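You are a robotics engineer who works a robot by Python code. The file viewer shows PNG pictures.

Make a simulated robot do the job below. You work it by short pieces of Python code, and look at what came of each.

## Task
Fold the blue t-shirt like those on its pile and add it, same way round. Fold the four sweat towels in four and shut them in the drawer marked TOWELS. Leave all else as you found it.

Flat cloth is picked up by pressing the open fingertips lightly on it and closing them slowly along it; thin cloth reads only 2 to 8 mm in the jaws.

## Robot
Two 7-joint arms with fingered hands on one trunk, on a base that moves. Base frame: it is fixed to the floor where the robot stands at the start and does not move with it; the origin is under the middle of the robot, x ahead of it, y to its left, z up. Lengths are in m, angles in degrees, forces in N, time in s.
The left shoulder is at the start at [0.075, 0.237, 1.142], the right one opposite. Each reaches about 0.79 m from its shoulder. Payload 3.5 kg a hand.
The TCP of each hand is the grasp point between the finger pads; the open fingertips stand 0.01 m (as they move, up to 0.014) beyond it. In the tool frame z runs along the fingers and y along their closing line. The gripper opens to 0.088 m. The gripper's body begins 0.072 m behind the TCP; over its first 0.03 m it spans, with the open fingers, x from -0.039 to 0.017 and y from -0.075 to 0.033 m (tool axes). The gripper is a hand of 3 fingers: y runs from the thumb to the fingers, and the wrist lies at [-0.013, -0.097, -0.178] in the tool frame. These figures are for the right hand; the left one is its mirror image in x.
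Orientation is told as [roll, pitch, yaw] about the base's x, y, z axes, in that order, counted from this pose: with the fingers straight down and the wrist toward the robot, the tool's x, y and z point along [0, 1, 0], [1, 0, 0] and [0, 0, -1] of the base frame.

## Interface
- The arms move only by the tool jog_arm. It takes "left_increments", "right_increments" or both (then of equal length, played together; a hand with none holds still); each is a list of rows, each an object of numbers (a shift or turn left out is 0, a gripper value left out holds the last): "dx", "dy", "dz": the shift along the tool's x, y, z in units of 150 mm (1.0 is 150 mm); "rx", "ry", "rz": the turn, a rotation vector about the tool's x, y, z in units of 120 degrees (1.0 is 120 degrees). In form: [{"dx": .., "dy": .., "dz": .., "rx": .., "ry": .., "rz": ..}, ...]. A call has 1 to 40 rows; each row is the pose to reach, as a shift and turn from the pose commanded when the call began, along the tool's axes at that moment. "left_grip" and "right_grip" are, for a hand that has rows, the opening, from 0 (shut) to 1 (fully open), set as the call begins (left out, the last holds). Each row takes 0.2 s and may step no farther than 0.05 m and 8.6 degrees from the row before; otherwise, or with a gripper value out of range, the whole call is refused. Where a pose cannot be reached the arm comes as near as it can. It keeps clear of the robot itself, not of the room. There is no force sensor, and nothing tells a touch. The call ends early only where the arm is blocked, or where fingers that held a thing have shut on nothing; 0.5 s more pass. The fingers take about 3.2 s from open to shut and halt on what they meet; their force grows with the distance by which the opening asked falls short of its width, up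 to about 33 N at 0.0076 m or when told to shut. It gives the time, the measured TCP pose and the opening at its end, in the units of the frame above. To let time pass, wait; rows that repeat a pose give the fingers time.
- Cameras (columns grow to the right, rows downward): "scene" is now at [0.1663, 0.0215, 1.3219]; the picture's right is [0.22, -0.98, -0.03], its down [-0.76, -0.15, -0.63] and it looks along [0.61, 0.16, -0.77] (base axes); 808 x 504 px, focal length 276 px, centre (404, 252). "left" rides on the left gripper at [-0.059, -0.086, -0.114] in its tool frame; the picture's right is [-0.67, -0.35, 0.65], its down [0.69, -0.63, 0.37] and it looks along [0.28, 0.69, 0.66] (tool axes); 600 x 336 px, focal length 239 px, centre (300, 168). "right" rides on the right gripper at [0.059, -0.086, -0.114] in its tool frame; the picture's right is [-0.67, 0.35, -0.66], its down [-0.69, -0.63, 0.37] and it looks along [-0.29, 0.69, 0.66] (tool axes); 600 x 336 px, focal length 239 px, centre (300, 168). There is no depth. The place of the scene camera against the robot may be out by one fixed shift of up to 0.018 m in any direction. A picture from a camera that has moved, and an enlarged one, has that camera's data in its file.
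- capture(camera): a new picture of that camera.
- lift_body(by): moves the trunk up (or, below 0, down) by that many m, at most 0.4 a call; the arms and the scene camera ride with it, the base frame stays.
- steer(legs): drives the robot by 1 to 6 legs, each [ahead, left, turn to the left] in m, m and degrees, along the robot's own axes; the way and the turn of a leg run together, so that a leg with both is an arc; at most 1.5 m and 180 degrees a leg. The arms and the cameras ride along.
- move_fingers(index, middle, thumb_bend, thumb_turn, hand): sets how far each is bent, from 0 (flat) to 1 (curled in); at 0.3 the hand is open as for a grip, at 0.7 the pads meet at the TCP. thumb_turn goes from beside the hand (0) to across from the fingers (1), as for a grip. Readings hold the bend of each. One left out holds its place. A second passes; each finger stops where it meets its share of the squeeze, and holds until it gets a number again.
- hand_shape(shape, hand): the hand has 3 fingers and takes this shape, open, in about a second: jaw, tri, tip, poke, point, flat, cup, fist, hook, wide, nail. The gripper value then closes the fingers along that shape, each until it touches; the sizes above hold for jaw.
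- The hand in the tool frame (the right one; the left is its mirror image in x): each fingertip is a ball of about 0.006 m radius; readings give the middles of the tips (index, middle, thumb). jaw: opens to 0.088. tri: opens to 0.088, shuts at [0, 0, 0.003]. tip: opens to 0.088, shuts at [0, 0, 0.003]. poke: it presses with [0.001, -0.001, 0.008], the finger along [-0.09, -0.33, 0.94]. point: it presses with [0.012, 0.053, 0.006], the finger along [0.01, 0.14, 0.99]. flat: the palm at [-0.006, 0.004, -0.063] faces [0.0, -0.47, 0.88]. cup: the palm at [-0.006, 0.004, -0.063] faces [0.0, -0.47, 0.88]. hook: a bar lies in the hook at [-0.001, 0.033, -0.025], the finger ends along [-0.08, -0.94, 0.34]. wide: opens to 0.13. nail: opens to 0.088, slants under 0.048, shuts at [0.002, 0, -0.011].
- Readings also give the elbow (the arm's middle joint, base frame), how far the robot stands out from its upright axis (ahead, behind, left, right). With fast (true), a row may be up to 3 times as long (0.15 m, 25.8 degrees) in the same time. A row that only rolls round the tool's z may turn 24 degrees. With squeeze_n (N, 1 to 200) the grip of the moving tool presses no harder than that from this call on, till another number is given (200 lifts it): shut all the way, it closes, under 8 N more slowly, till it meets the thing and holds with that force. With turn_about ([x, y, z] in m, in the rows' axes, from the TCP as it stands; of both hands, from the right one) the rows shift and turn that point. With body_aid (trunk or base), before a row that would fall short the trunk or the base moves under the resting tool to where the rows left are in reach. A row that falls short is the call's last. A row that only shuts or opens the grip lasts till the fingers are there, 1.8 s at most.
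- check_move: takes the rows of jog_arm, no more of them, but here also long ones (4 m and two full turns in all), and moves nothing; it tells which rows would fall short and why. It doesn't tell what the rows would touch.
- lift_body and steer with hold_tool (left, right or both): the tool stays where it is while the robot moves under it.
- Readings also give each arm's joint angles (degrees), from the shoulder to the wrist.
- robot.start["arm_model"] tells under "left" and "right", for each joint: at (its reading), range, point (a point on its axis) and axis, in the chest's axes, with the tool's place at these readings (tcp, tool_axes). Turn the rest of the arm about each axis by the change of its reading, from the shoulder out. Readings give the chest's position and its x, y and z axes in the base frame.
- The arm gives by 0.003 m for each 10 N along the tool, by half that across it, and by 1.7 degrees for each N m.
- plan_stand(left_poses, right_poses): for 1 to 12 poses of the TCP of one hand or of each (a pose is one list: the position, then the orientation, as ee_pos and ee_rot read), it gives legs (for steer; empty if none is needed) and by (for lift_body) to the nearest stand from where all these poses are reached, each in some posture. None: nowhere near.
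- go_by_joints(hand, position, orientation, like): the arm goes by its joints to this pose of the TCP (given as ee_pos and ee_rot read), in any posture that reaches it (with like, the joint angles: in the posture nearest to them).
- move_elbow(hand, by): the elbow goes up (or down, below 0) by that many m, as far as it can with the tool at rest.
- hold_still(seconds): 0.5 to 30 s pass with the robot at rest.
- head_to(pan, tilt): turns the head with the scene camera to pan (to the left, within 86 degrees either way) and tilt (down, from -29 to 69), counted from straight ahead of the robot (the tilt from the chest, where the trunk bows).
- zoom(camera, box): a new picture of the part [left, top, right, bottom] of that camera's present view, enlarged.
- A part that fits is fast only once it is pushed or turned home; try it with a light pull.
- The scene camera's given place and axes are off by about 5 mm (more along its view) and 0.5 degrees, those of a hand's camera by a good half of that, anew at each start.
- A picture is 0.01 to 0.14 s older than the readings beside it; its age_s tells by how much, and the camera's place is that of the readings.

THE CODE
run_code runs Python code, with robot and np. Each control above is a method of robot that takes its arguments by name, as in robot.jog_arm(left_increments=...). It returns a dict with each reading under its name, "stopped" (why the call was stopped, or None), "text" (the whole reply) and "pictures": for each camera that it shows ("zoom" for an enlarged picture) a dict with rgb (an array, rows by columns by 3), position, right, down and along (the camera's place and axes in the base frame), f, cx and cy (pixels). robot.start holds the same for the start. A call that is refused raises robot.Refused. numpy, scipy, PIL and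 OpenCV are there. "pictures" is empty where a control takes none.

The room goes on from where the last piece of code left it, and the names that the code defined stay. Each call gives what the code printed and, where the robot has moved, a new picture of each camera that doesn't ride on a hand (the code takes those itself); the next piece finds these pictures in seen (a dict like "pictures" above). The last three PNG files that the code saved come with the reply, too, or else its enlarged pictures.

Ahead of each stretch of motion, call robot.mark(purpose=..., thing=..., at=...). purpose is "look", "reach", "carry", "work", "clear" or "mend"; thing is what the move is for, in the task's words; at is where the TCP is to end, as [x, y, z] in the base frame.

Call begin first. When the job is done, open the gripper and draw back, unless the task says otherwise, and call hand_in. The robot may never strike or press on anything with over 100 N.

Request:
begin()

```text
The code runs in /workdir/runs/start0.
time_s: 0.0
left_ee_pos: [0.5284, 0.1864, 0.9058]
left_ee_rot: [0.0, 0.1, 0.1]
left_grip_width: 0.0877
left_shape: jaw
left_bend: [0.3, 0.3, 0.3, 0.97]
left_fingertips: [[-0.0051, 0.0488, 0.0022], [0.0093, 0.0501, 0.003], [0.0001, -0.0497, 0.0006]]
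left_joint angles: [67.2, 63.0, -60.4, 116.1, 71.8, -89.2, 97.3]
left_elbow: [0.286, 0.449, 1.097]
right_ee_pos: [0.4554, -0.2694, 0.8881]
right_ee_rot: [0.1, 0.1, 0.0]
right_grip_width: 0.0877
right_shape: jaw
right_bend: [0.3, 0.3, 0.3, 0.97]
right_fingertips: [[0.0052, 0.0485, 0.0012], [-0.01, 0.0506, 0.003], [-0.0007, -0.0506, 0.001]]
right_joint angles: [47.4, 81.4, -49.7, 131.0, -158.7, 78.5, -131.9]
right_elbow: [0.192, -0.514, 1.111]
trunk travel left (down, up): [-0.216, 0.239]
robot x, y, heading: [-0.0034, 0.0015, 0.1]
stands out: [0.59, 0.23, 0.51, 0.58]
chest position: [0.0191, -0.0004, 1.1382]
chest axes: [[0.9881, 0.0001, -0.154], [0.0, 1.0, 0.0003], [0.154, -0.0003, 0.9881]]
head pan, tilt: [12.8, 42.0]
at 0 s; pictures: scene
```

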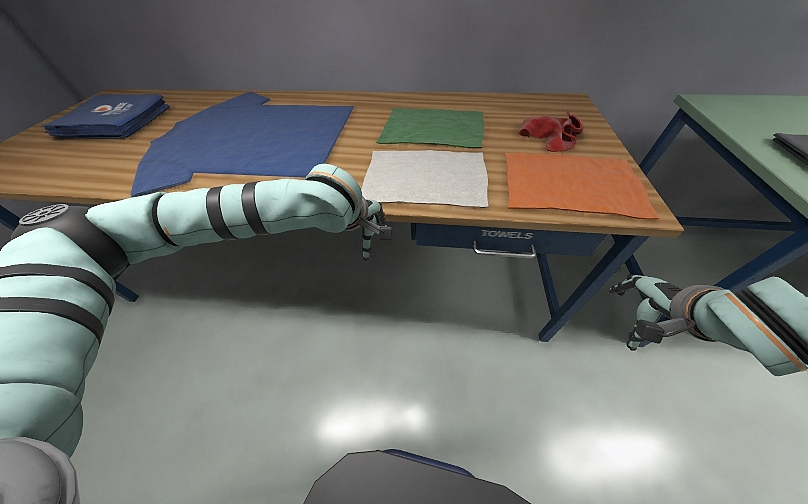

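```python
print(robot.start.keys())
for k,v in robot.start.items():
    if k not in ('pictures','text'): print(k, v)
p=robot.start['pictures']['scene']
print({k:v for k,v in p.items() if k!='rgb'})
r=robot.zoom(camera='scene', box=[20,70,220,195])
r=robot.zoom(camera='scene', box=[120,70,380,230])
r=robot.zoom(camera='scene', box=[350,80,700,290])
```

```text
dict_keys(['stopped', 'text', 'time_s', 'left_ee_pos', 'left_ee_rot', 'left_grip_width', 'left_shape', 'left_bend', 'left_fingertips', 'left_joint angles', 'left_elbow', 'right_ee_pos', 'right_ee_rot', 'right_grip_width', 'right_shape', 'right_bend', 'right_fingertips', 'right_joint angles', 'right_elbow', 'trunk travel left (down, up)', 'robot x, y, heading', 'stands out', 'chest position', 'chest axes', 'head pan, tilt', 'pictures', 'arm_model'])
stopped None
time_s 0.0
left_ee_pos [0.5284, 0.1864, 0.9058]
left_ee_rot [0.0, 0.1, 0.1]
left_grip_width 0.0877
left_shape jaw
left_bend [0.3, 0.3, 0.3, 0.97]
left_fingertips [[-0.0051, 0.0488, 0.0022], [0.0093, 0.0501, 0.003], [0.0001, -0.0497, 0.0006]]
left_joint angles [67.2, 63.0, -60.4, 116.1, 71.8, -89.2, 97.3]
left_elbow [0.286, 0.449, 1.097]
right_ee_pos [0.4554, -0.2694, 0.8881]
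right_ee_rot [0.1, 0.1, 0.0]
right_grip_width 0.0877
right_shape jaw
right_bend [0.3, 0.3, 0.3, 0.97]
right_fingertips [[0.0052, 0.0485, 0.0012], [-0.01, 0.0506, 0.003], [-0.0007, -0.0506, 0.001]]
right_joint angles [47.4, 81.4, -49.7, 131.0, -158.7, 78.5, -131.9]
right_elbow [0.192, -0.514, 1.111]
trunk travel left (down, up) [-0.216, 0.239]
robot x, y, heading [-0.0034, 0.0015, 0.1]
stands out [0.59, 0.23, 0.51, 0.58]
chest position [0.0191, -0.0004, 1.1382]
chest axes [[0.9881, 0.0001, -0.154], [0.0, 1.0, 0.0003], [0.154, -0.0003, 0.9881]]
head pan, tilt [12.8, 42.0]
arm_model {'left': {'at': [67.17, 63.04, -60.39, 116.11, 71.83, -89.16, 97.34], 'range': [[-66.0, 170.0], [-23.0, 147.0], [-147.0, 147.0], [2.0, 144.0], [-164.0, 164.0], [-164.0, 164.0], [-172.0, 172.0]], 'point': [[0.0364, 0.1734, 0.0007], [0.0547, 0.2372, 0.0124], [0.1127, 0.3063, 0.0084], [0.2702, 0.4491, -0.0002], [0.3337, 0.3773, 0.0031], [0.4126, 0.1998, 0.0117], [0.4521, 0.1998, -0.0266]], 'axis': [[0.0009, -0.9554, -0.2952], [0.3853, -0.2721, 0.8818], [-0.6421, -0.7654, 0.0444], [-0.0075, -0.0517, -0.9986], [-0.4058, 0.9129, -0.0442], [-0.9569, 0.1095, -0.2689], [-0.7182, 0.0006, 0.6959]], 'slides': [False, False, False, False, False, False, False], 'tcp': [0.5358, 0.187, -0.149], 'tool_axes': [[-0.0007, 1.0, -0.0016], [0.988, 0.001, 0.1548], [0.1548, -0.0014, -0.988]]}, 'right': {'at': [47.43, 81.36, -49.74, 131.0, -158.72, 78.54, -131.87], 'range': [[-66.0, 170.0], [-23.0, 147.0], [-147.0, 147.0], [2.0, 144.0], [-164.0, 164.0], [-164.0, 164.0], [-172.0, 172.0]], 'point': [[0.0364, -0.1726, 0.0009], [0.051, -0.2381, 0.0071], [0.08, -0.3237, 0.0058], [0.1749, -0.514, 0.0003], [0.2456, -0.4496, -0.0066], [0.3431, -0.2817, -0.0172], [0.3826, -0.2817, -0.0554]], 'axis': [[-0.001, -0.9552, 0.2958], [-0.6743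, -0.2178, -0.7056], [0.3209, -0.947, -0.0143], [0.0847, 0.0137, 0.9963], [0.5014, 0.8635, -0.0545], [-0.0882, 0.5793, -0.8103], [0.7191, 0.0009, -0.6949]], 'slides': [False, False, False, False, False, False, False], 'tcp': [0.4665, -0.2688, -0.1777], 'tool_axes': [[0.0003, 1.0, 0.0016], [0.9877, -0.0006, 0.1561], [0.1561, 0.0015, -0.9877]]}}
{'position': array([0.1663, 0.0215, 1.3219]), 'right': array([ 0.2181, -0.9753, -0.0343]), 'down': array([-0.7594, -0.1475, -0.6337]), 'along': array([ 0.613 ,  0.1643, -0.7728]), 'f': 276.0, 'cx': 404.0, 'cy': 252.0, 'age_s': 0.02}
at 0 s; pictures: 002_zoom.png, 003_zoom.png, 004_zoom.png
```

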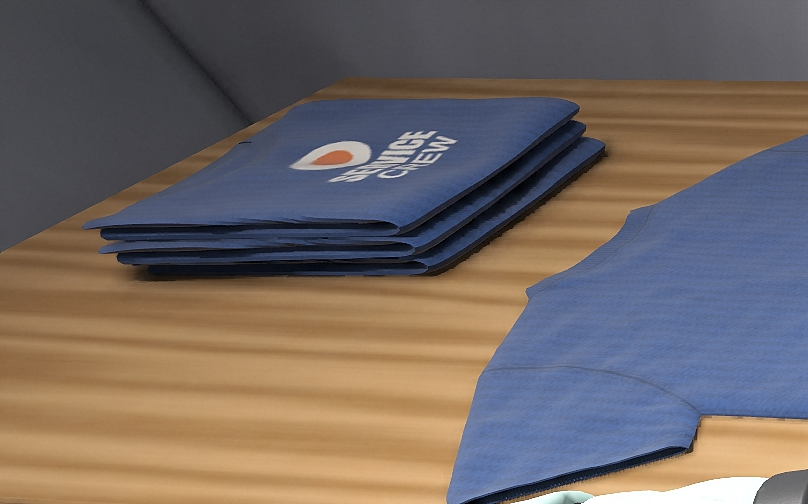

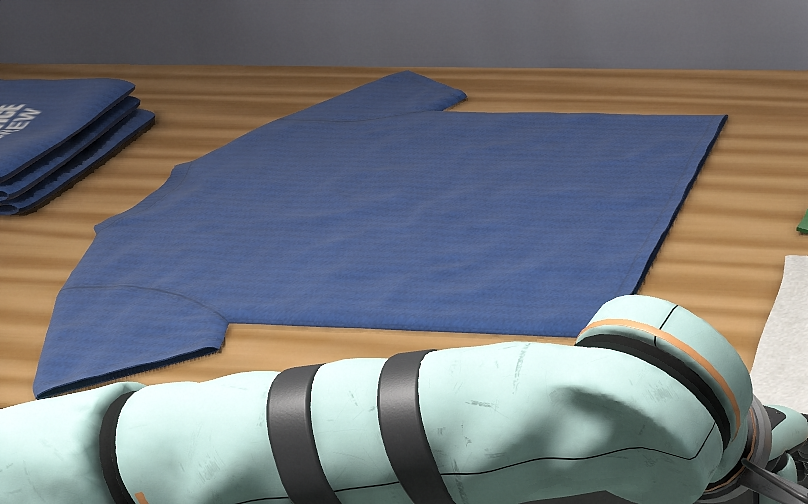

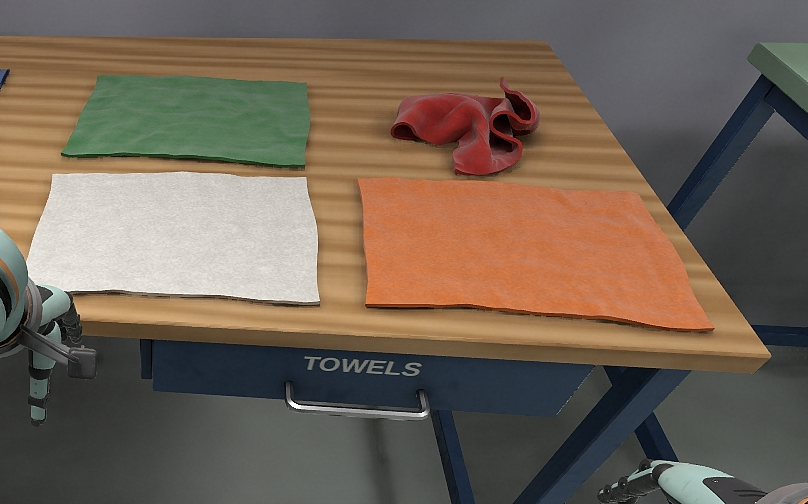

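```python
from PIL import Image
import cv2, os
def cap(c):
    return robot.capture(camera=c)['pictures'][c]
def save(p,name,scale=1):
    im=Image.fromarray(p['rgb'] if isinstance(p,dict) else p)
    if scale!=1: im=im.resize((int(im.width*scale),int(im.height*scale)),Image.BICUBIC)
    im.save(name)
S0=cap('scene'); L0=cap('left'); R0=cap('right')
save(L0,'L0.png',2); save(R0,'R0.png',2); save(S0,'S0.png',2)
for p in (S0,L0,R0): print({k:v for k,v in p.items() if k!='rgb'})
print(os.getcwd(), os.listdir('.'))
```

```text
{'position': array([0.1663, 0.0215, 1.3219]), 'right': array([ 0.2181, -0.9753, -0.0343]), 'down': array([-0.7594, -0.1475, -0.6337]), 'along': array([ 0.613 ,  0.1643, -0.7728]), 'f': 276.0, 'cx': 404.0, 'cy': 252.0, 'age_s': 0.02}
{'position': array([0.4429, 0.127 , 1.0211]), 'right': array([-0.3496, -0.671 , -0.6538]), 'down': array([-0.6319,  0.6841, -0.3643]), 'along': array([ 0.6918,  0.2858, -0.6631]), 'f': 238.7, 'cx': 300.0, 'cy': 168.0, 'age_s': 0.023}
{'position': array([ 0.3696, -0.211 ,  1.0022]), 'right': array([ 0.35  , -0.6711,  0.6536]), 'down': array([-0.6299, -0.685 , -0.366 ]), 'along': array([ 0.6934, -0.2836, -0.6625]), 'f': 238.7, 'cx': 300.0, 'cy': 168.0, 'age_s': 0.026}
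/workdir/runs/start0 ['now.json', '.link', '.new', 'R0.png', '.mark', '.shown', 'printed.txt', 'pics', 'S0.png', 'L0.png']
at 0 s; pictures: L0.png, R0.png, S0.png
```

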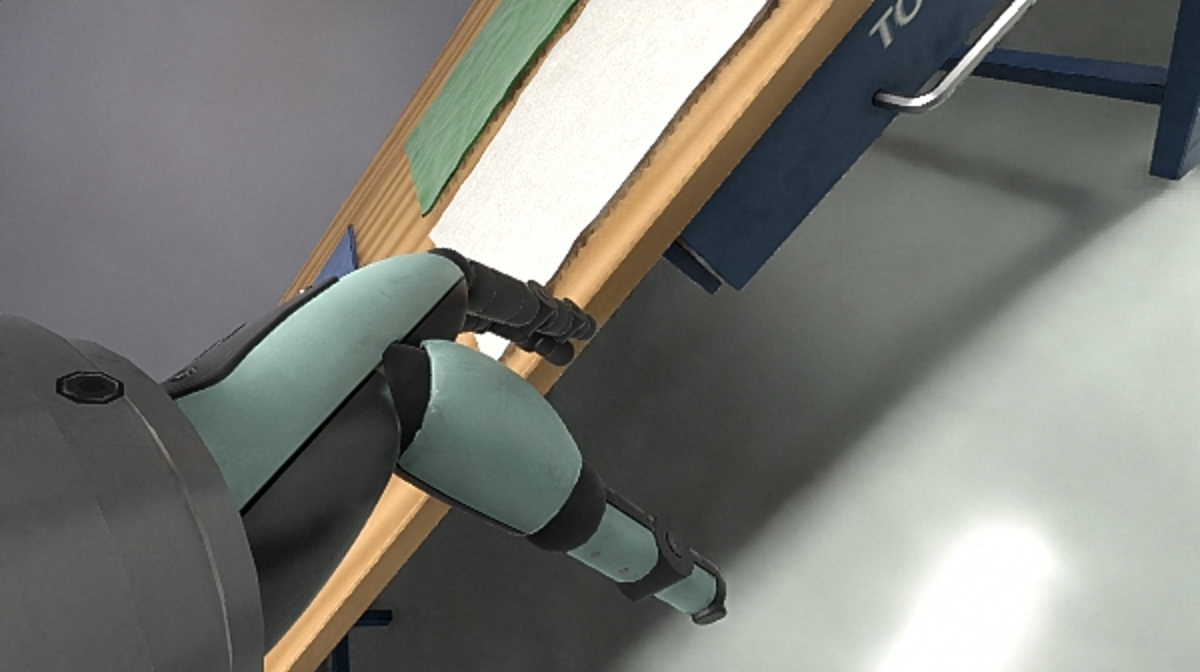

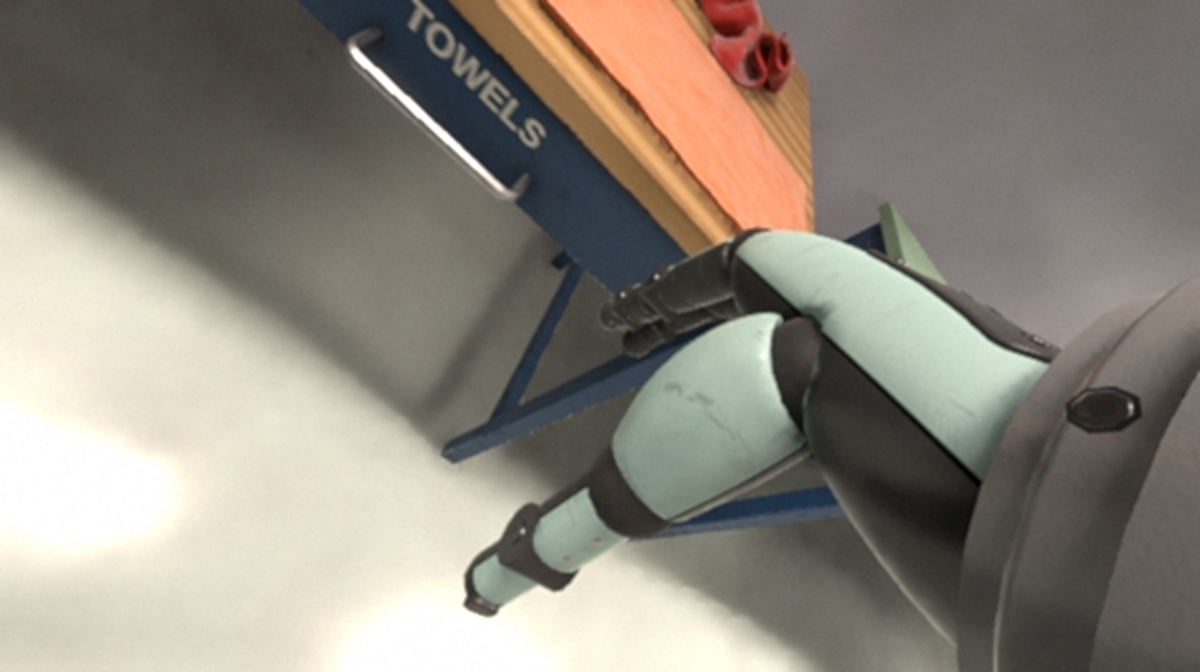

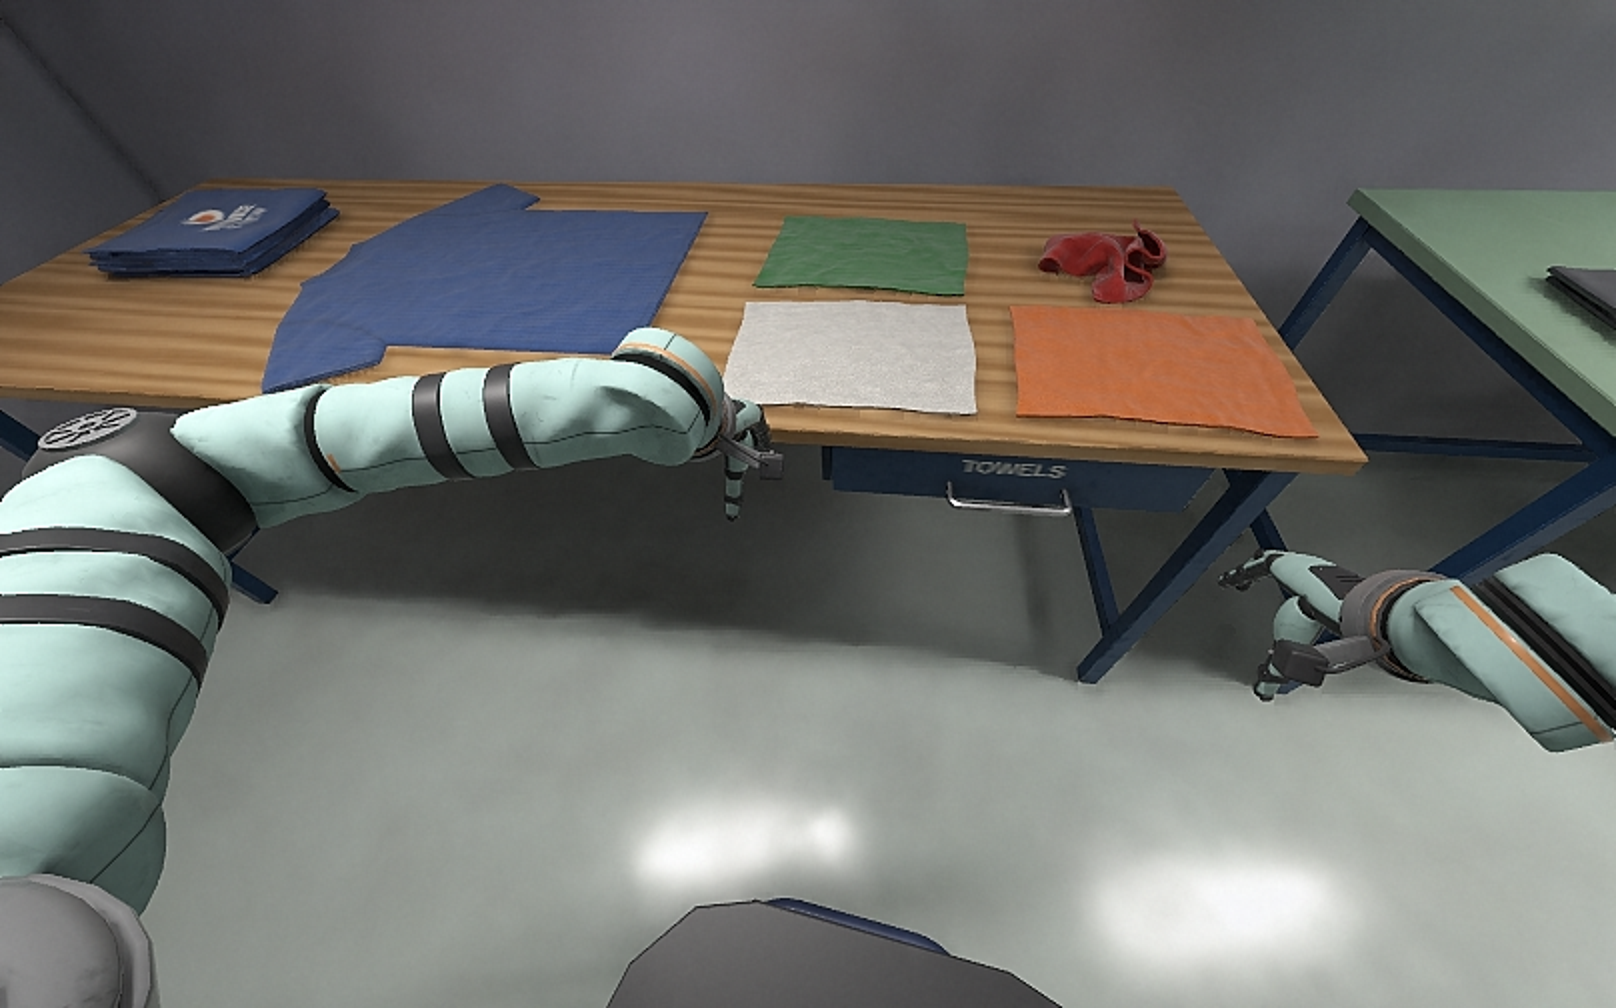

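```python
def ray(p,u,v):
    d=p['along']+p['right']*(u-p['cx'])/p['f']+p['down']*(v-p['cy'])/p['f']
    return np.array(p['position']),d/np.linalg.norm(d)
def onz(p,u,v,z):
    o,d=ray(p,u,v); return o+d*(z-o[2])/d[2]
def proj(p,X):
    X=np.asarray(X,float)-p['position']
    z=X@p['along']
    return np.stack([p['cx']+p['f']*(X@p['right'])/z,p['cy']+p['f']*(X@p['down'])/z],-1)
def tri(obs):
    A=np.zeros((3,3));b=np.zeros(3);rs=[]
    for p,u,v in obs:
        o,d=ray(p,u,v);M=np.eye(3)-np.outer(d,d);A+=M;b+=M@o;rs.append((o,M))
    X=np.linalg.solve(A,b)
    return X,[round(float(np.linalg.norm(M@(X-o))),4) for o,M in rs]
np.set_printoptions(precision=4,suppress=True,linewidth=160)
h=lambda p,u,v:(p,u/2,v/2)
print('green near-left',tri([h(S0,753,287),h(L0,423,215)]))
print('green far-left',tri([h(S0,787,215),h(L0,404,147)]))
print('white far-left',tri([h(S0,746,302),h(L0,429,237)]))
print('shirt far hem',tri([h(S0,708,212),h(L0,351,224)]))
print('handle left root',tri([h(S0,951,484),h(L0,879,99),h(R0,375,35)]))
print('handle left root LR',tri([h(L0,879,99),h(R0,375,35)]))
print('handle right root',tri([h(S0,1066,493),h(R0,525,178)]))
print('drawer low left',tri([h(S0,833,489),h(L0,739,290)]))
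print('table far right',tri([h(S0,1176,188),h(R0,808,80)]))
print('leg foot',tri([h(S0,1088,682),h(R0,452,461)]))
print('green table corner',tri([h(S0,1358,190),h(R0,888,203)]))
```

```text
green near-left (array([0.9906, 0.323 , 0.8387]), [0.0052, 0.0052])
green far-left (array([1.3025, 0.3472, 0.8228]), [0.0095, 0.0095])
white far-left (array([0.9498, 0.3252, 0.8339]), [0.0068, 0.0068])
shirt far hem (array([1.2686, 0.5029, 0.8318]), [0.0073, 0.0073])
handle left root (array([ 0.7242, -0.0361,  0.717 ]), [0.0088, 0.006, 0.0036])
handle left root LR (array([ 0.7272, -0.0311,  0.7155]), [0.0007, 0.0007])
handle right root (array([ 0.7067, -0.192 ,  0.7465]), [0.0006, 0.0006])
drawer low left (array([0.7751, 0.1393, 0.6045]), [0.0007, 0.0007])
table far right (array([ 1.4895, -0.4161,  0.8362]), [0.0095, 0.0095])
leg foot (array([ 0.7947, -0.4716,  0.0227]), [0.0029, 0.0029])
green table corner (array([ 1.572 , -0.7744,  0.8212]), [0.0097, 0.0097])
at 0 s; pictures: none, as the robot has not moved
```

```python
def ortho(p,z,x0,x1,y0,y1,res=0.0015,grid=0.1,label=True):
    # image: up = +x, left = +y
    xs=np.arange(x1,x0,-res); ys=np.arange(y1,y0,-res)
    X,Y=np.meshgrid(xs,ys,indexing='ij')
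    P=np.stack([X,Y,np.full_like(X,z)],-1)
    uv=proj(p,P).astype(np.float32)
    dep=(P-p['position'])@p['along']
    uv[dep<0.02]=-100
    im=cv2.remap(np.ascontiguousarray(p['rgb']),uv[...,0]-0.5,uv[...,1]-0.5,cv2.INTER_CUBIC)
    if grid: im=addgrid(im,x0,x1,y0,y1,res,grid)
    return im
def addgrid(im,x0,x1,y0,y1,res,grid):
    im=np.ascontiguousarray(im); ov=im.copy()
    for x in np.arange(np.ceil(x0/grid)*grid,x1,grid):
        r=int(round((x1-x)/res)); cv2.line(ov,(0,r),(im.shape[1],r),(255,255,0),1)
    for y in np.arange(np.ceil(y0/grid)*grid,y1,grid):
        c=int(round((y1-y)/res)); cv2.line(ov,(c,0),(c,im.shape[0]),(255,255,0),1)
    im=cv2.addWeighted(im,0.7,ov,0.3,0)
    for x in np.arange(np.ceil(x0/grid)*grid,x1,grid):
        r=int(round((x1-x)/res)); cv2.putText(im,'%.2f'%x,(2,r-2),0,0.4,(255,255,255),1,cv2.LINE_AA)
    for y in np.arange(np.ceil(y0/grid)*grid,y1,grid):
        c=int(round((y1-y)/res)); cv2.putText(im,'%.2f'%y,(c+2,12),0,0.4,(255,255,255),1,cv2.LINE_AA)
    return im
save(ortho(S0,0.83,0.5,1.7,-0.7,1.8,res=0.0016),'o.png')
```

```text
at 0 s; pictures: o.png
```

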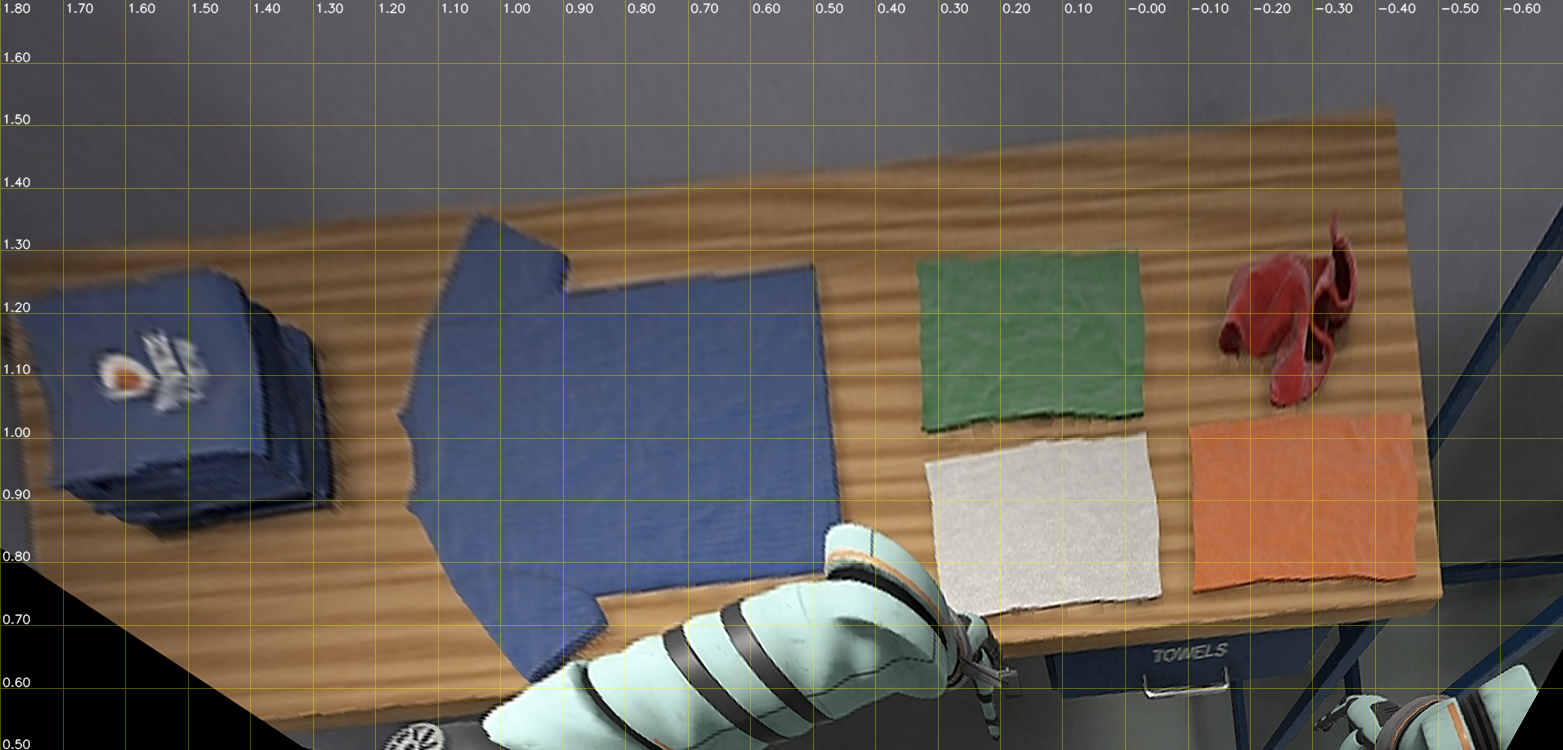

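```python
import time
for z in (0.15,0.3,0.5,0.8,1.0,1.15,1.2):
    print(z,onz(S0,398,450,z),onz(S0,470,473,z), onz(S0,350,453,z))
r=robot.zoom(camera='scene', box=[280,400,560,504])
r=robot.zoom(camera='scene', box=[640,70,808,250])
print([m for m in dir(robot) if not m.startswith('_')])
for d in (0.5,0.6,0.7,0.8,0.9,1.0):
    r=robot.plan_stand(left_poses=[[d,0.237,0.835,0,0,0]])
    print(d,r['text'])
```

```text
0.15 [0.2269 0.0976 0.15  ] [ 0.2182 -0.1486  0.15  ] [0.1828 0.258  0.15  ]
0.3 [0.2192 0.0879 0.3   ] [ 0.2116 -0.1268  0.3   ] [0.1807 0.2277 0.3   ]
0.5 [0.2088 0.0749 0.5   ] [ 0.2027 -0.0978  0.5   ] [0.1779 0.1873 0.5   ]
0.8 [0.1933 0.0554 0.8   ] [ 0.1894 -0.0543  0.8   ] [0.1736 0.1268 0.8   ]
1.0 [0.183  0.0424 1.    ] [ 0.1806 -0.0252  1.    ] [0.1708 0.0865 1.    ]
1.15 [0.1752 0.0327 1.15  ] [ 0.1739 -0.0035  1.15  ] [0.1687 0.0562 1.15  ]
1.2 [0.1726 0.0294 1.2   ] [0.1717 0.0038 1.2   ] [0.168  0.0461 1.2   ]
['Refused', 'start']
0.5 legs: []
by: 0.0
0.6 legs: []
by: 0.0
0.7 legs: [[0.075, 0.0, 0.0]]
by: 0.0
0.8 legs: [[0.075, 0.0, 0.0]]
by: -0.2
0.9 legs: [[0.225, 0.0, 0.0]]
by: -0.1
1.0 legs: [[0.375, 0.0, 0.0]]
by: 0.0
at 0 s; pictures: scene, 008_zoom.png, 009_zoom.png
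```

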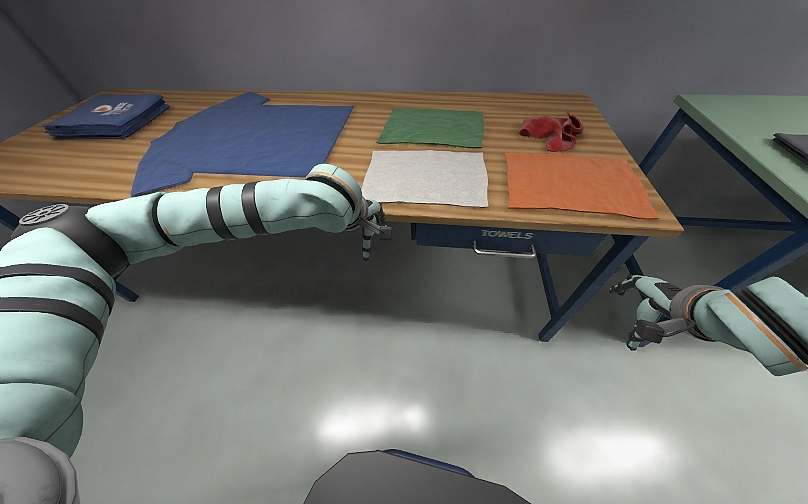

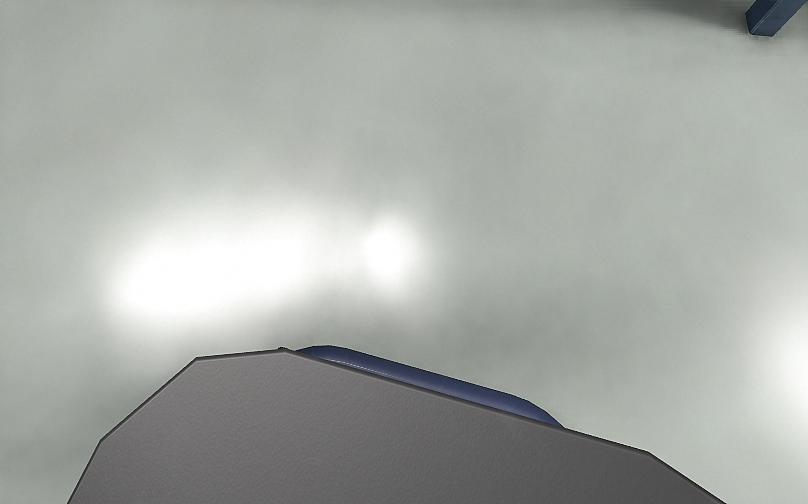

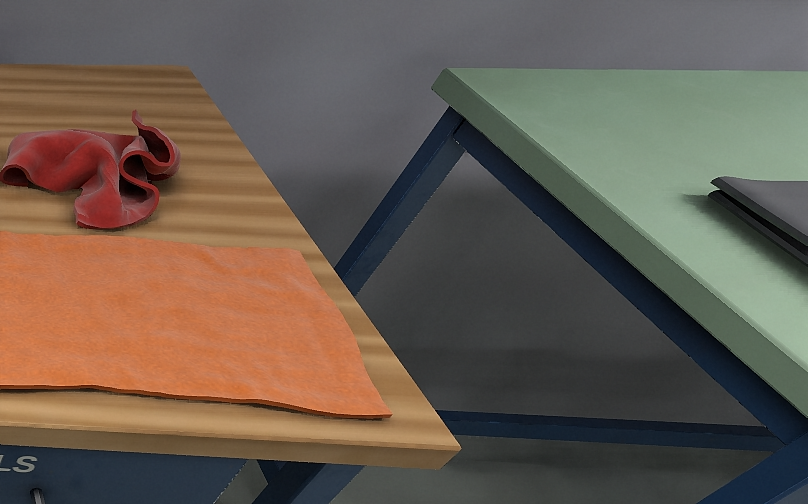

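```python
def maxreach(y,z,rot,hand='left',lo=0.5,hi=1.2):
    last=None
    for i in range(7):
        m=(lo+hi)/2
        r=robot.plan_stand(**{hand+'_poses':[[m,y,z]+list(rot)]})
        ok=r.get('legs')==[]
        if ok: lo=m; last=r['by']
        else: hi=m
    return round(lo,3),last
t=time.time()
for rot in ([0,0,0],[0,-15,0],[0,-30,0],[0,-45,0]):
    print(rot,maxreach(0.237,0.835,rot),time.time()-t)
for d in (0.74,0.76,0.78,0.8,0.82,0.85):
    r=robot.check_move(left_increments=[{'dx':0.05/0.15,'dy':(d-0.5284)/0.15,'dz':0.07/0.15}])
    print(d,r['text'])
```

```text
[0, 0, 0] (0.724, -0.2) 0.6723248958587646
[0, -15, 0] (0.773, -0.2) 1.3201279640197754
[0, -30, 0] (0.812, -0.2) 2.047861099243164
[0, -45, 0] (0.839, -0.2) 2.7529165744781494
0.74 every row is in reach
left fingertips at the last pose, as now bent (base frame): [[0.788, 0.232, 0.835], [0.789, 0.246, 0.834], [0.689, 0.237, 0.836]]
0.76 left hand would fall short: row 1 (row 1: the arm is stretched; short by 0.01 m and 0.0 degrees; the last pose is in reach with the trunk moved by -0.1 m; with body_aid the robot looks for a place from which the rows are in reach)
left fingertips at the last pose, as now bent (base frame): [[0.808, 0.232, 0.835], [0.809, 0.246, 0.834], [0.709, 0.237, 0.836]]
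0.78 left hand would fall short: row 1 (row 1: the arm is stretched; short by 0.03 m and 0.0 degrees; the last pose is in reach with the trunk moved by -0.15 m; with body_aid the robot looks for a place from which the rows are in reach)
left fingertips at the last pose, as now bent (base frame): [[0.828, 0.232, 0.835], [0.829, 0.246, 0.834], [0.729, 0.237, 0.836]]
0.8 left hand would fall short: row 1 (row 1: the arm is stretched; short by 0.051 m and 0.0 degrees; the last pose is in reach with the trunk moved by -0.2 m; with body_aid the robot looks for a place from which the rows are in reach)
left fingertips at the last pose, as now bent (base frame): [[0.848, 0.232, 0.835], [0.849, 0.246, 0.834], [0.749, 0.237, 0.836]]
0.82 left hand would fall short: row 1 (row 1: the arm is stretched; short by 0.069 m and 0.0 degrees; the last pose is in reach with the trunk moved by -0.15 m; with body_aid the robot looks for a place from which the rows are in reach)
left fingertips at the last pose, as now bent (base frame): [[0.868, 0.232, 0.835], [0.869, 0.246, 0.834], [0.769, 0.237, 0.836]]
0.85 left hand would fall short: row 1 (row 1: the arm is stretched; short by 0.099 m and 0.0 degrees; the last pose is in reach with the trunk moved by -0.2 m; with body_aid the robot looks for a place from which the rows are in reach)
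left fingertips at the last pose, as now bent (base frame): [[0.898, 0.232, 0.835], [0.899, 0.246, 0.834], [0.799, 0.237, 0.836]]
at 0 s; pictures: scene
```

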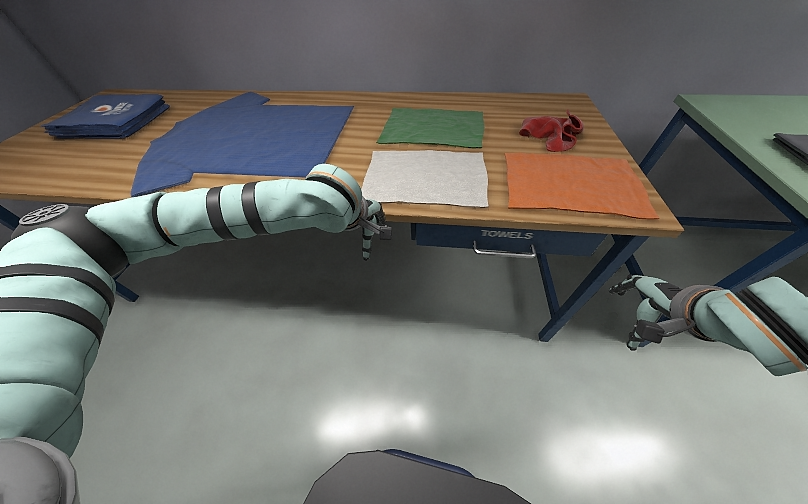

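```python
for d in (0.77,0.79,0.81,0.83,0.84,0.86,0.87,0.88,0.9,0.92):
    r=robot.check_move(left_increments=[{'dx':0.05/0.15,'dy':(d-0.5284)/0.15,'dz':0.07/0.15}])
    print(d,r['text'].split('\n')[0][40:230])
print(r.keys())
```

```text
0.77 : the arm is stretched; short by 0.02 m and 0.0 degrees; the last pose is in reach with the trunk moved by -0.15 m; with body_aid the robot looks for a place from which the rows are in reach
0.79 : the arm is stretched; short by 0.04 m and 0.0 degrees; the last pose is in reach with the trunk moved by -0.15 m; with body_aid the robot looks for a place from which the rows are in reach
0.81 : the arm is stretched; short by 0.06 m and 0.0 degrees; the last pose is in reach with the trunk moved by -0.2 m; with body_aid the robot looks for a place from which the rows are in reach)
0.83 : the arm is stretched; short by 0.08 m and 0.0 degrees; the last pose is in reach with the trunk moved by -0.15 m; with body_aid the robot looks for a place from which the rows are in reach
0.84 : the arm is stretched; short by 0.089 m and 0.0 degrees; the last pose is in reach with the trunk moved by -0.2 m; with body_aid the robot looks for a place from which the rows are in reach
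0.86 : the arm is stretched; short by 0.109 m and 0.0 degrees; no clear posture reaches the last pose from here; it does with the base 0.1 m ahead and 0.0 to the left and the trunk moved by -0.15
0.87 : the arm is stretched; short by 0.119 m and 0.0 degrees; no clear posture reaches the last pose from here; it does with the base 0.1 m ahead and 0.0 to the left and the trunk moved by -0.15
0.88 : the arm is stretched; short by 0.129 m and 0.0 degrees; no clear posture reaches the last pose from here; it does with the base 0.1 m ahead and 0.0 to the left and the trunk moved by -0.15
0.9 : the arm is stretched; short by 0.148 m and 0.0 degrees; no clear posture reaches the last pose from here; it does with the base 0.2 m ahead and 0.0 to the left; with body_aid the robot loo
0.92 : the arm is stretched; short by 0.168 m and 0.0 degrees; no clear posture reaches the last pose from here; it does with the base 0.2 m ahead and 0.0 to the left and the trunk moved by -0.15
dict_keys(['stopped', 'text', 'left hand would fall short', 'left fingertips at the last pose, as now bent (base frame)', 'pictures'])
at 0 s; pictures: scene
```

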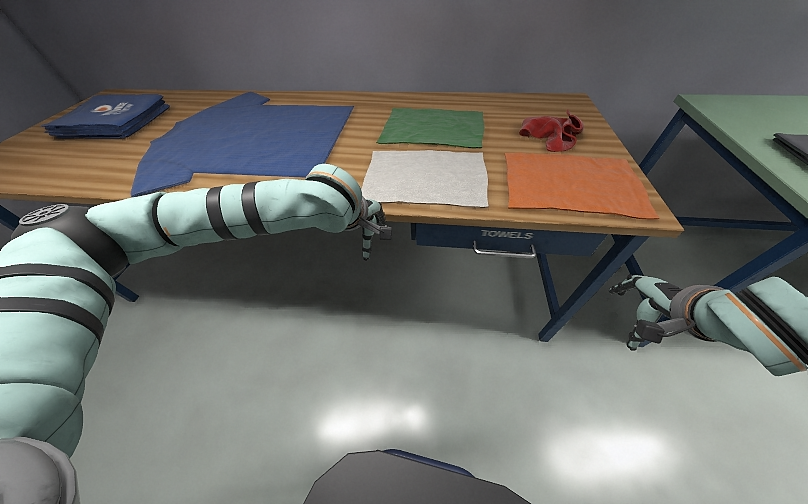

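```python
from scipy.spatial.transform import Rotation as Rot, Slerp
R0m=np.array([[0,1,0],[1,0,0],[0,0,-1.]]).T
def rpy2R(r): return Rot.from_euler('xyz',r,degrees=True).as_matrix()@R0m
def R2rpy(R): return Rot.from_matrix(R@R0m.T).as_euler('xyz',degrees=True)
ST=dict(robot.start)
def tips(h,st=None):
    st=st or ST
    R=rpy2R(st[h+'_ee_rot']); return np.array(st[h+'_ee_pos'])+np.array(st[h+'_fingertips'])@R.T
def zoom(box,c='scene'):
    return robot.zoom(camera=c,box=[int(b) for b in box])['pictures']['zoom']
def zat(X,w=70,c='scene',p=None):
    p=p or cap(c); u,v=proj(p,X); H,W=p['rgb'].shape[:2]
    hh=w*H/W
    u=np.clip(u,w,W-w); v=np.clip(v,hh,H-hh)
    return zoom([u-w,v-hh,u+w,v+hh],c)
def draw(p,pts,rad=None,col=(255,0,0)):
    im=np.ascontiguousarray(p['rgb'].copy())
    for X in pts:
        u,v=proj(p,X); d=(np.asarray(X)-p['position'])@p['along']
        rr=3 if rad is None else rad*p['f']/d
        cv2.circle(im,(int(round((u-0.5)*16)),int(round((v-0.5)*16))),int(rr*16),col,1,cv2.LINE_AA,4)
    return im
ZL=zat(tips('left').mean(0)); ZR=zat(tips('right').mean(0))
print({k:v for k,v in ZL.items() if k!='rgb'})
save(draw(ZL,tips('left'),0.006),'a.png'); save(draw(ZR,tips('right'),0.006),'b.png')
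save(draw(L0,tips('left'),0.006),'c.png',2)
print(proj(ZL,tips('left')),proj(ZR,tips('right')))
```

```text
{'position': array([0.1663, 0.0215, 1.3219]), 'right': array([ 0.2181, -0.9753, -0.0343]), 'down': array([-0.7594, -0.1475, -0.6337]), 'along': array([ 0.613 ,  0.1643, -0.7728]), 'f': 1592.7, 'cx': 582.9, 'cy': 381.9, 'age_s': 0.02}
[[445.2934 195.2358]
 [409.99   189.6005]
 [351.854  389.111 ]] [[359.0383 157.812 ]
 [407.7765 163.5351]
 [469.0896 464.3584]]
at 0 s; pictures: a.png, b.png, c.png
```

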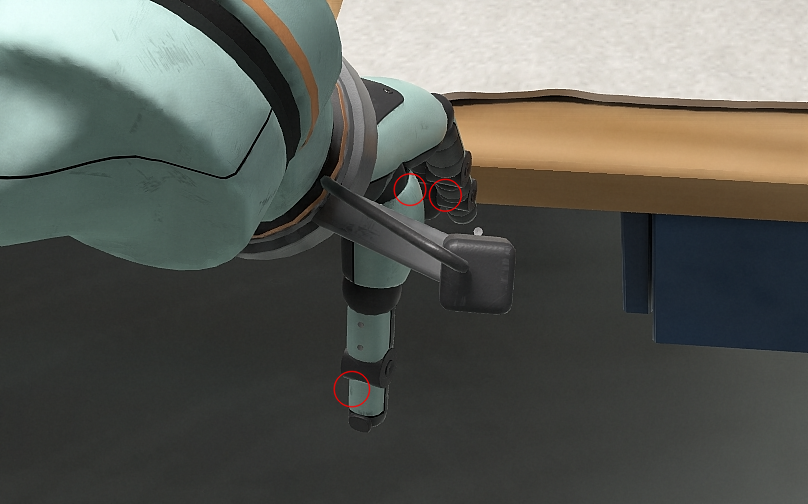

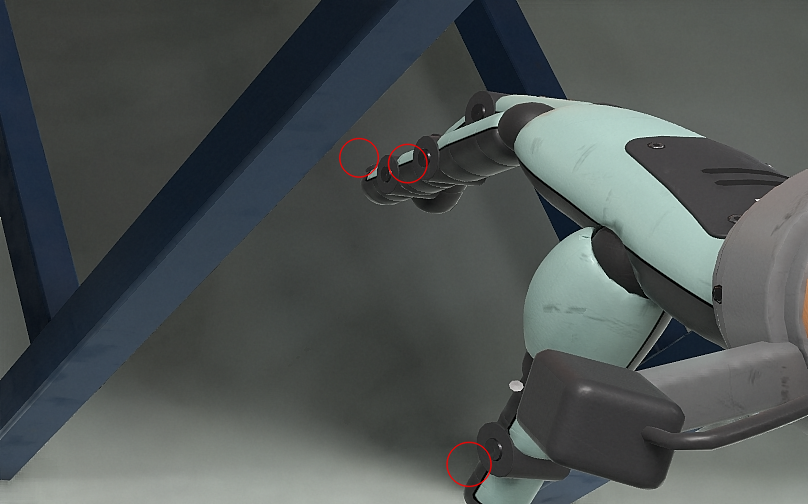

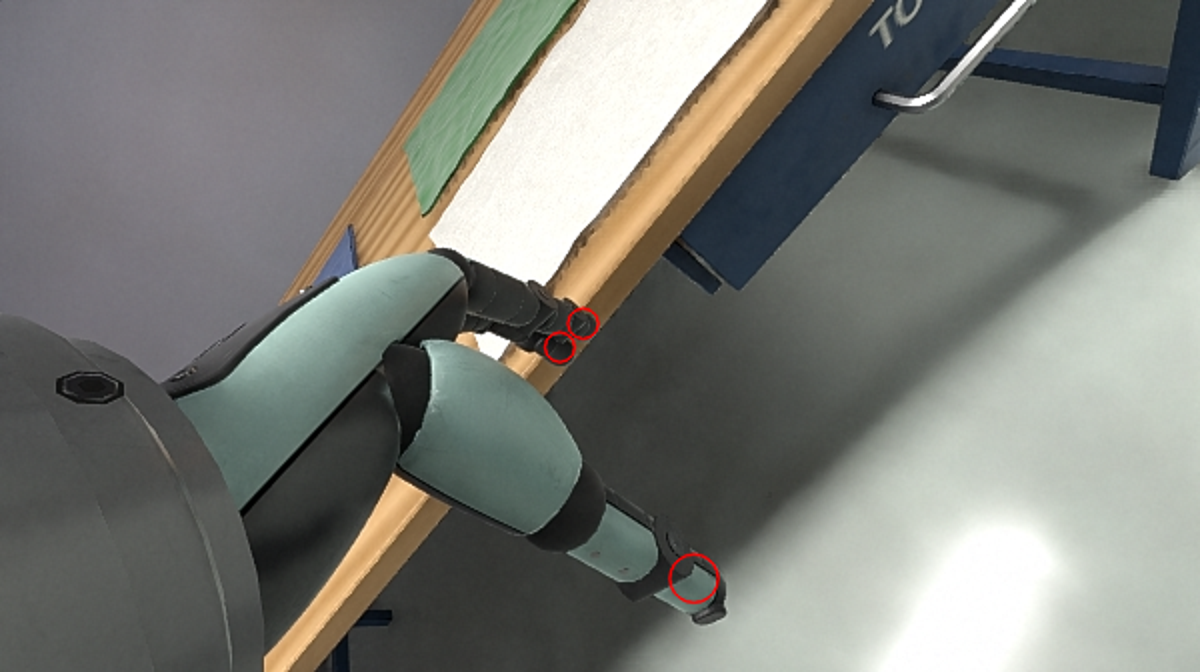

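```python
CAL=[]  # (picture meta, 3D point, pixel)
def meta(p): return {k:v for k,v in p.items() if k!='rgb'}
CAL+= [(meta(ZL),tips('left')[0],(460,207)),(meta(ZL),tips('left')[2],(366,412)),(meta(ZR),tips('right')[0],(381,187)),(meta(ZR),tips('right')[2],(485,492))]
TH=5.8; TO=np.array([0.745,-0.505,0.])
def Rz(a): return Rot.from_euler('z',a,degrees=True).as_matrix()
def t2b(P): return np.asarray(P,float)@Rz(TH).T+TO
def b2t(P): return (np.asarray(P,float)-TO)@Rz(TH)
def upd(r,show=True):
    for k,v in r.items():
        if k not in('pictures','text'): ST[k]=v
    if r.get('stopped'): print('STOPPED:',r['stopped'])
    return r
def stand():
    x,y,hd=ST['robot x, y, heading']; p=b2t([x,y,0]); return np.array([p[0],p[1],hd-TH])
def leg_to(u,v,hd):
    s=stand(); d=np.array([u-s[0],v-s[1],0])@Rz(s[2])
    return [float(d[0]),float(d[1]),float(hd-s[2])]
def arc_leg(u,v,hd):
    # leg whose way runs along the turning axes
    a,l,t=leg_to(u,v,hd); th=np.radians(t)
    if abs(th)<1e-4: return [a,l,t]
    V=np.array([[np.sin(th),-(1-np.cos(th))],[1-np.cos(th),np.sin(th)]])/th
    w=np.linalg.solve(V,[a,l]); return [float(w[0]),float(w[1]),t]
print(stand(),arc_leg(-0.55,1.22,0),leg_to(-0.55,1.22,0))
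robot.mark(purpose='reach',thing='blue t-shirt',at=t2b([-0.02,1.41,0.905]).tolist())
r=upd(robot.steer(legs=[arc_leg(-0.55,1.22,0)])); print(r['text']); print(stand())
r=upd(robot.head_to(pan=15,tilt=40)); print(r['text'])
```

```text
[-0.6934  0.5795 -5.7   ] [0.11140762688683116, 0.6470662543185158, 5.7] [0.07906419313866299, 0.6515365006880762, 5.7]
time_s: 4.1
left_ee_pos: [0.5868, 0.8901, 0.9053]
left_ee_rot: [-0.1, 0.2, 5.7]
left_grip_width: 0.0877
left_shape: jaw
left_bend: [0.3, 0.3, 0.3, 0.97]
left_fingertips: [[-0.0051, 0.0488, 0.0022], [0.0093, 0.0501, 0.003], [0.0001, -0.0497, 0.0006]]
left_joint angles: [67.2, 63.0, -60.4, 116.1, 71.9, -89.2, 97.3]
left_elbow: [0.32, 1.127, 1.096]
right_ee_pos: [0.5589, 0.4292, 0.8879]
right_ee_rot: [0.1, 0.1, 5.6]
right_grip_width: 0.0877
right_shape: jaw
right_bend: [0.3, 0.3, 0.3, 0.97]
right_fingertips: [[0.0052, 0.0485, 0.0012], [-0.01, 0.0506, 0.003], [-0.0007, -0.0506, 0.001]]
right_joint angles: [47.4, 81.4, -49.7, 131.0, -158.6, 78.5, -131.9]
right_elbow: [0.321, 0.159, 1.111]
trunk travel left (down, up): [-0.216, 0.239]
robot x, y, heading: [0.0756, 0.654, 5.6]
stands out: [0.59, 0.24, 0.51, 0.58]
chest position: [0.0983, 0.6544, 1.1382]
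chest axes: [[0.9833, 0.0971, -0.1542], [-0.0983, 0.9952, -0.0003], [0.1535, 0.0154, 0.988]]
head pan, tilt: [12.8, 42.0]
[-0.5488  1.2207 -0.2   ]
time_s: 5.1
left_ee_pos: [0.5867, 0.8895, 0.9056]
left_ee_rot: [0.0, 0.2, 5.7]
left_grip_width: 0.0877
left_shape: jaw
left_bend: [0.3, 0.3, 0.3, 0.97]
left_fingertips: [[-0.0051, 0.0488, 0.0022], [0.0093, 0.0501, 0.003], [0.0001, -0.0497, 0.0006]]
left_joint angles: [67.2, 63.0, -60.4, 116.1, 71.9, -89.2, 97.3]
left_elbow: [0.32, 1.127, 1.097]
right_ee_pos: [0.5588, 0.4286, 0.8877]
right_ee_rot: [0.1, 0.1, 5.6]
right_grip_width: 0.0877
right_shape: jaw
right_bend: [0.3, 0.3, 0.3, 0.97]
right_fingertips: [[0.0052, 0.0485, 0.0012], [-0.01, 0.0506, 0.003], [-0.0007, -0.0506, 0.001]]
right_joint angles: [47.4, 81.4, -49.7, 131.0, -158.6, 78.4, -131.9]
right_elbow: [0.321, 0.159, 1.111]
trunk travel left (down, up): [-0.216, 0.239]
robot x, y, heading: [0.0756, 0.654, 5.6]
stands out: [0.59, 0.24, 0.51, 0.58]
chest position: [0.0982, 0.6537, 1.1382]
chest axes: [[0.9833, 0.0971, -0.154], [-0.0982, 0.9952, 0.0003], [0.1533, 0.0148, 0.9881]]
head pan, tilt: [14.9, 40.1]
at 5 s; pictures: scene
```

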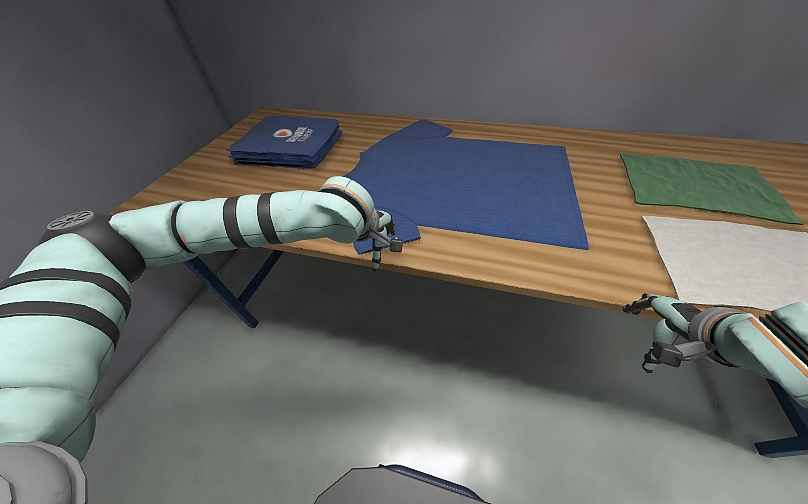

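```python
S1=cap('scene'); L1=cap('left'); R1=cap('right')
ZP=zoom([220,95,355,179]); save(ZP,'a.png',1.5)
save(L1,'b.png',2); save(R1,'c.png',2)
```

```text
at 5 s; pictures: a.png, b.png, c.png
```

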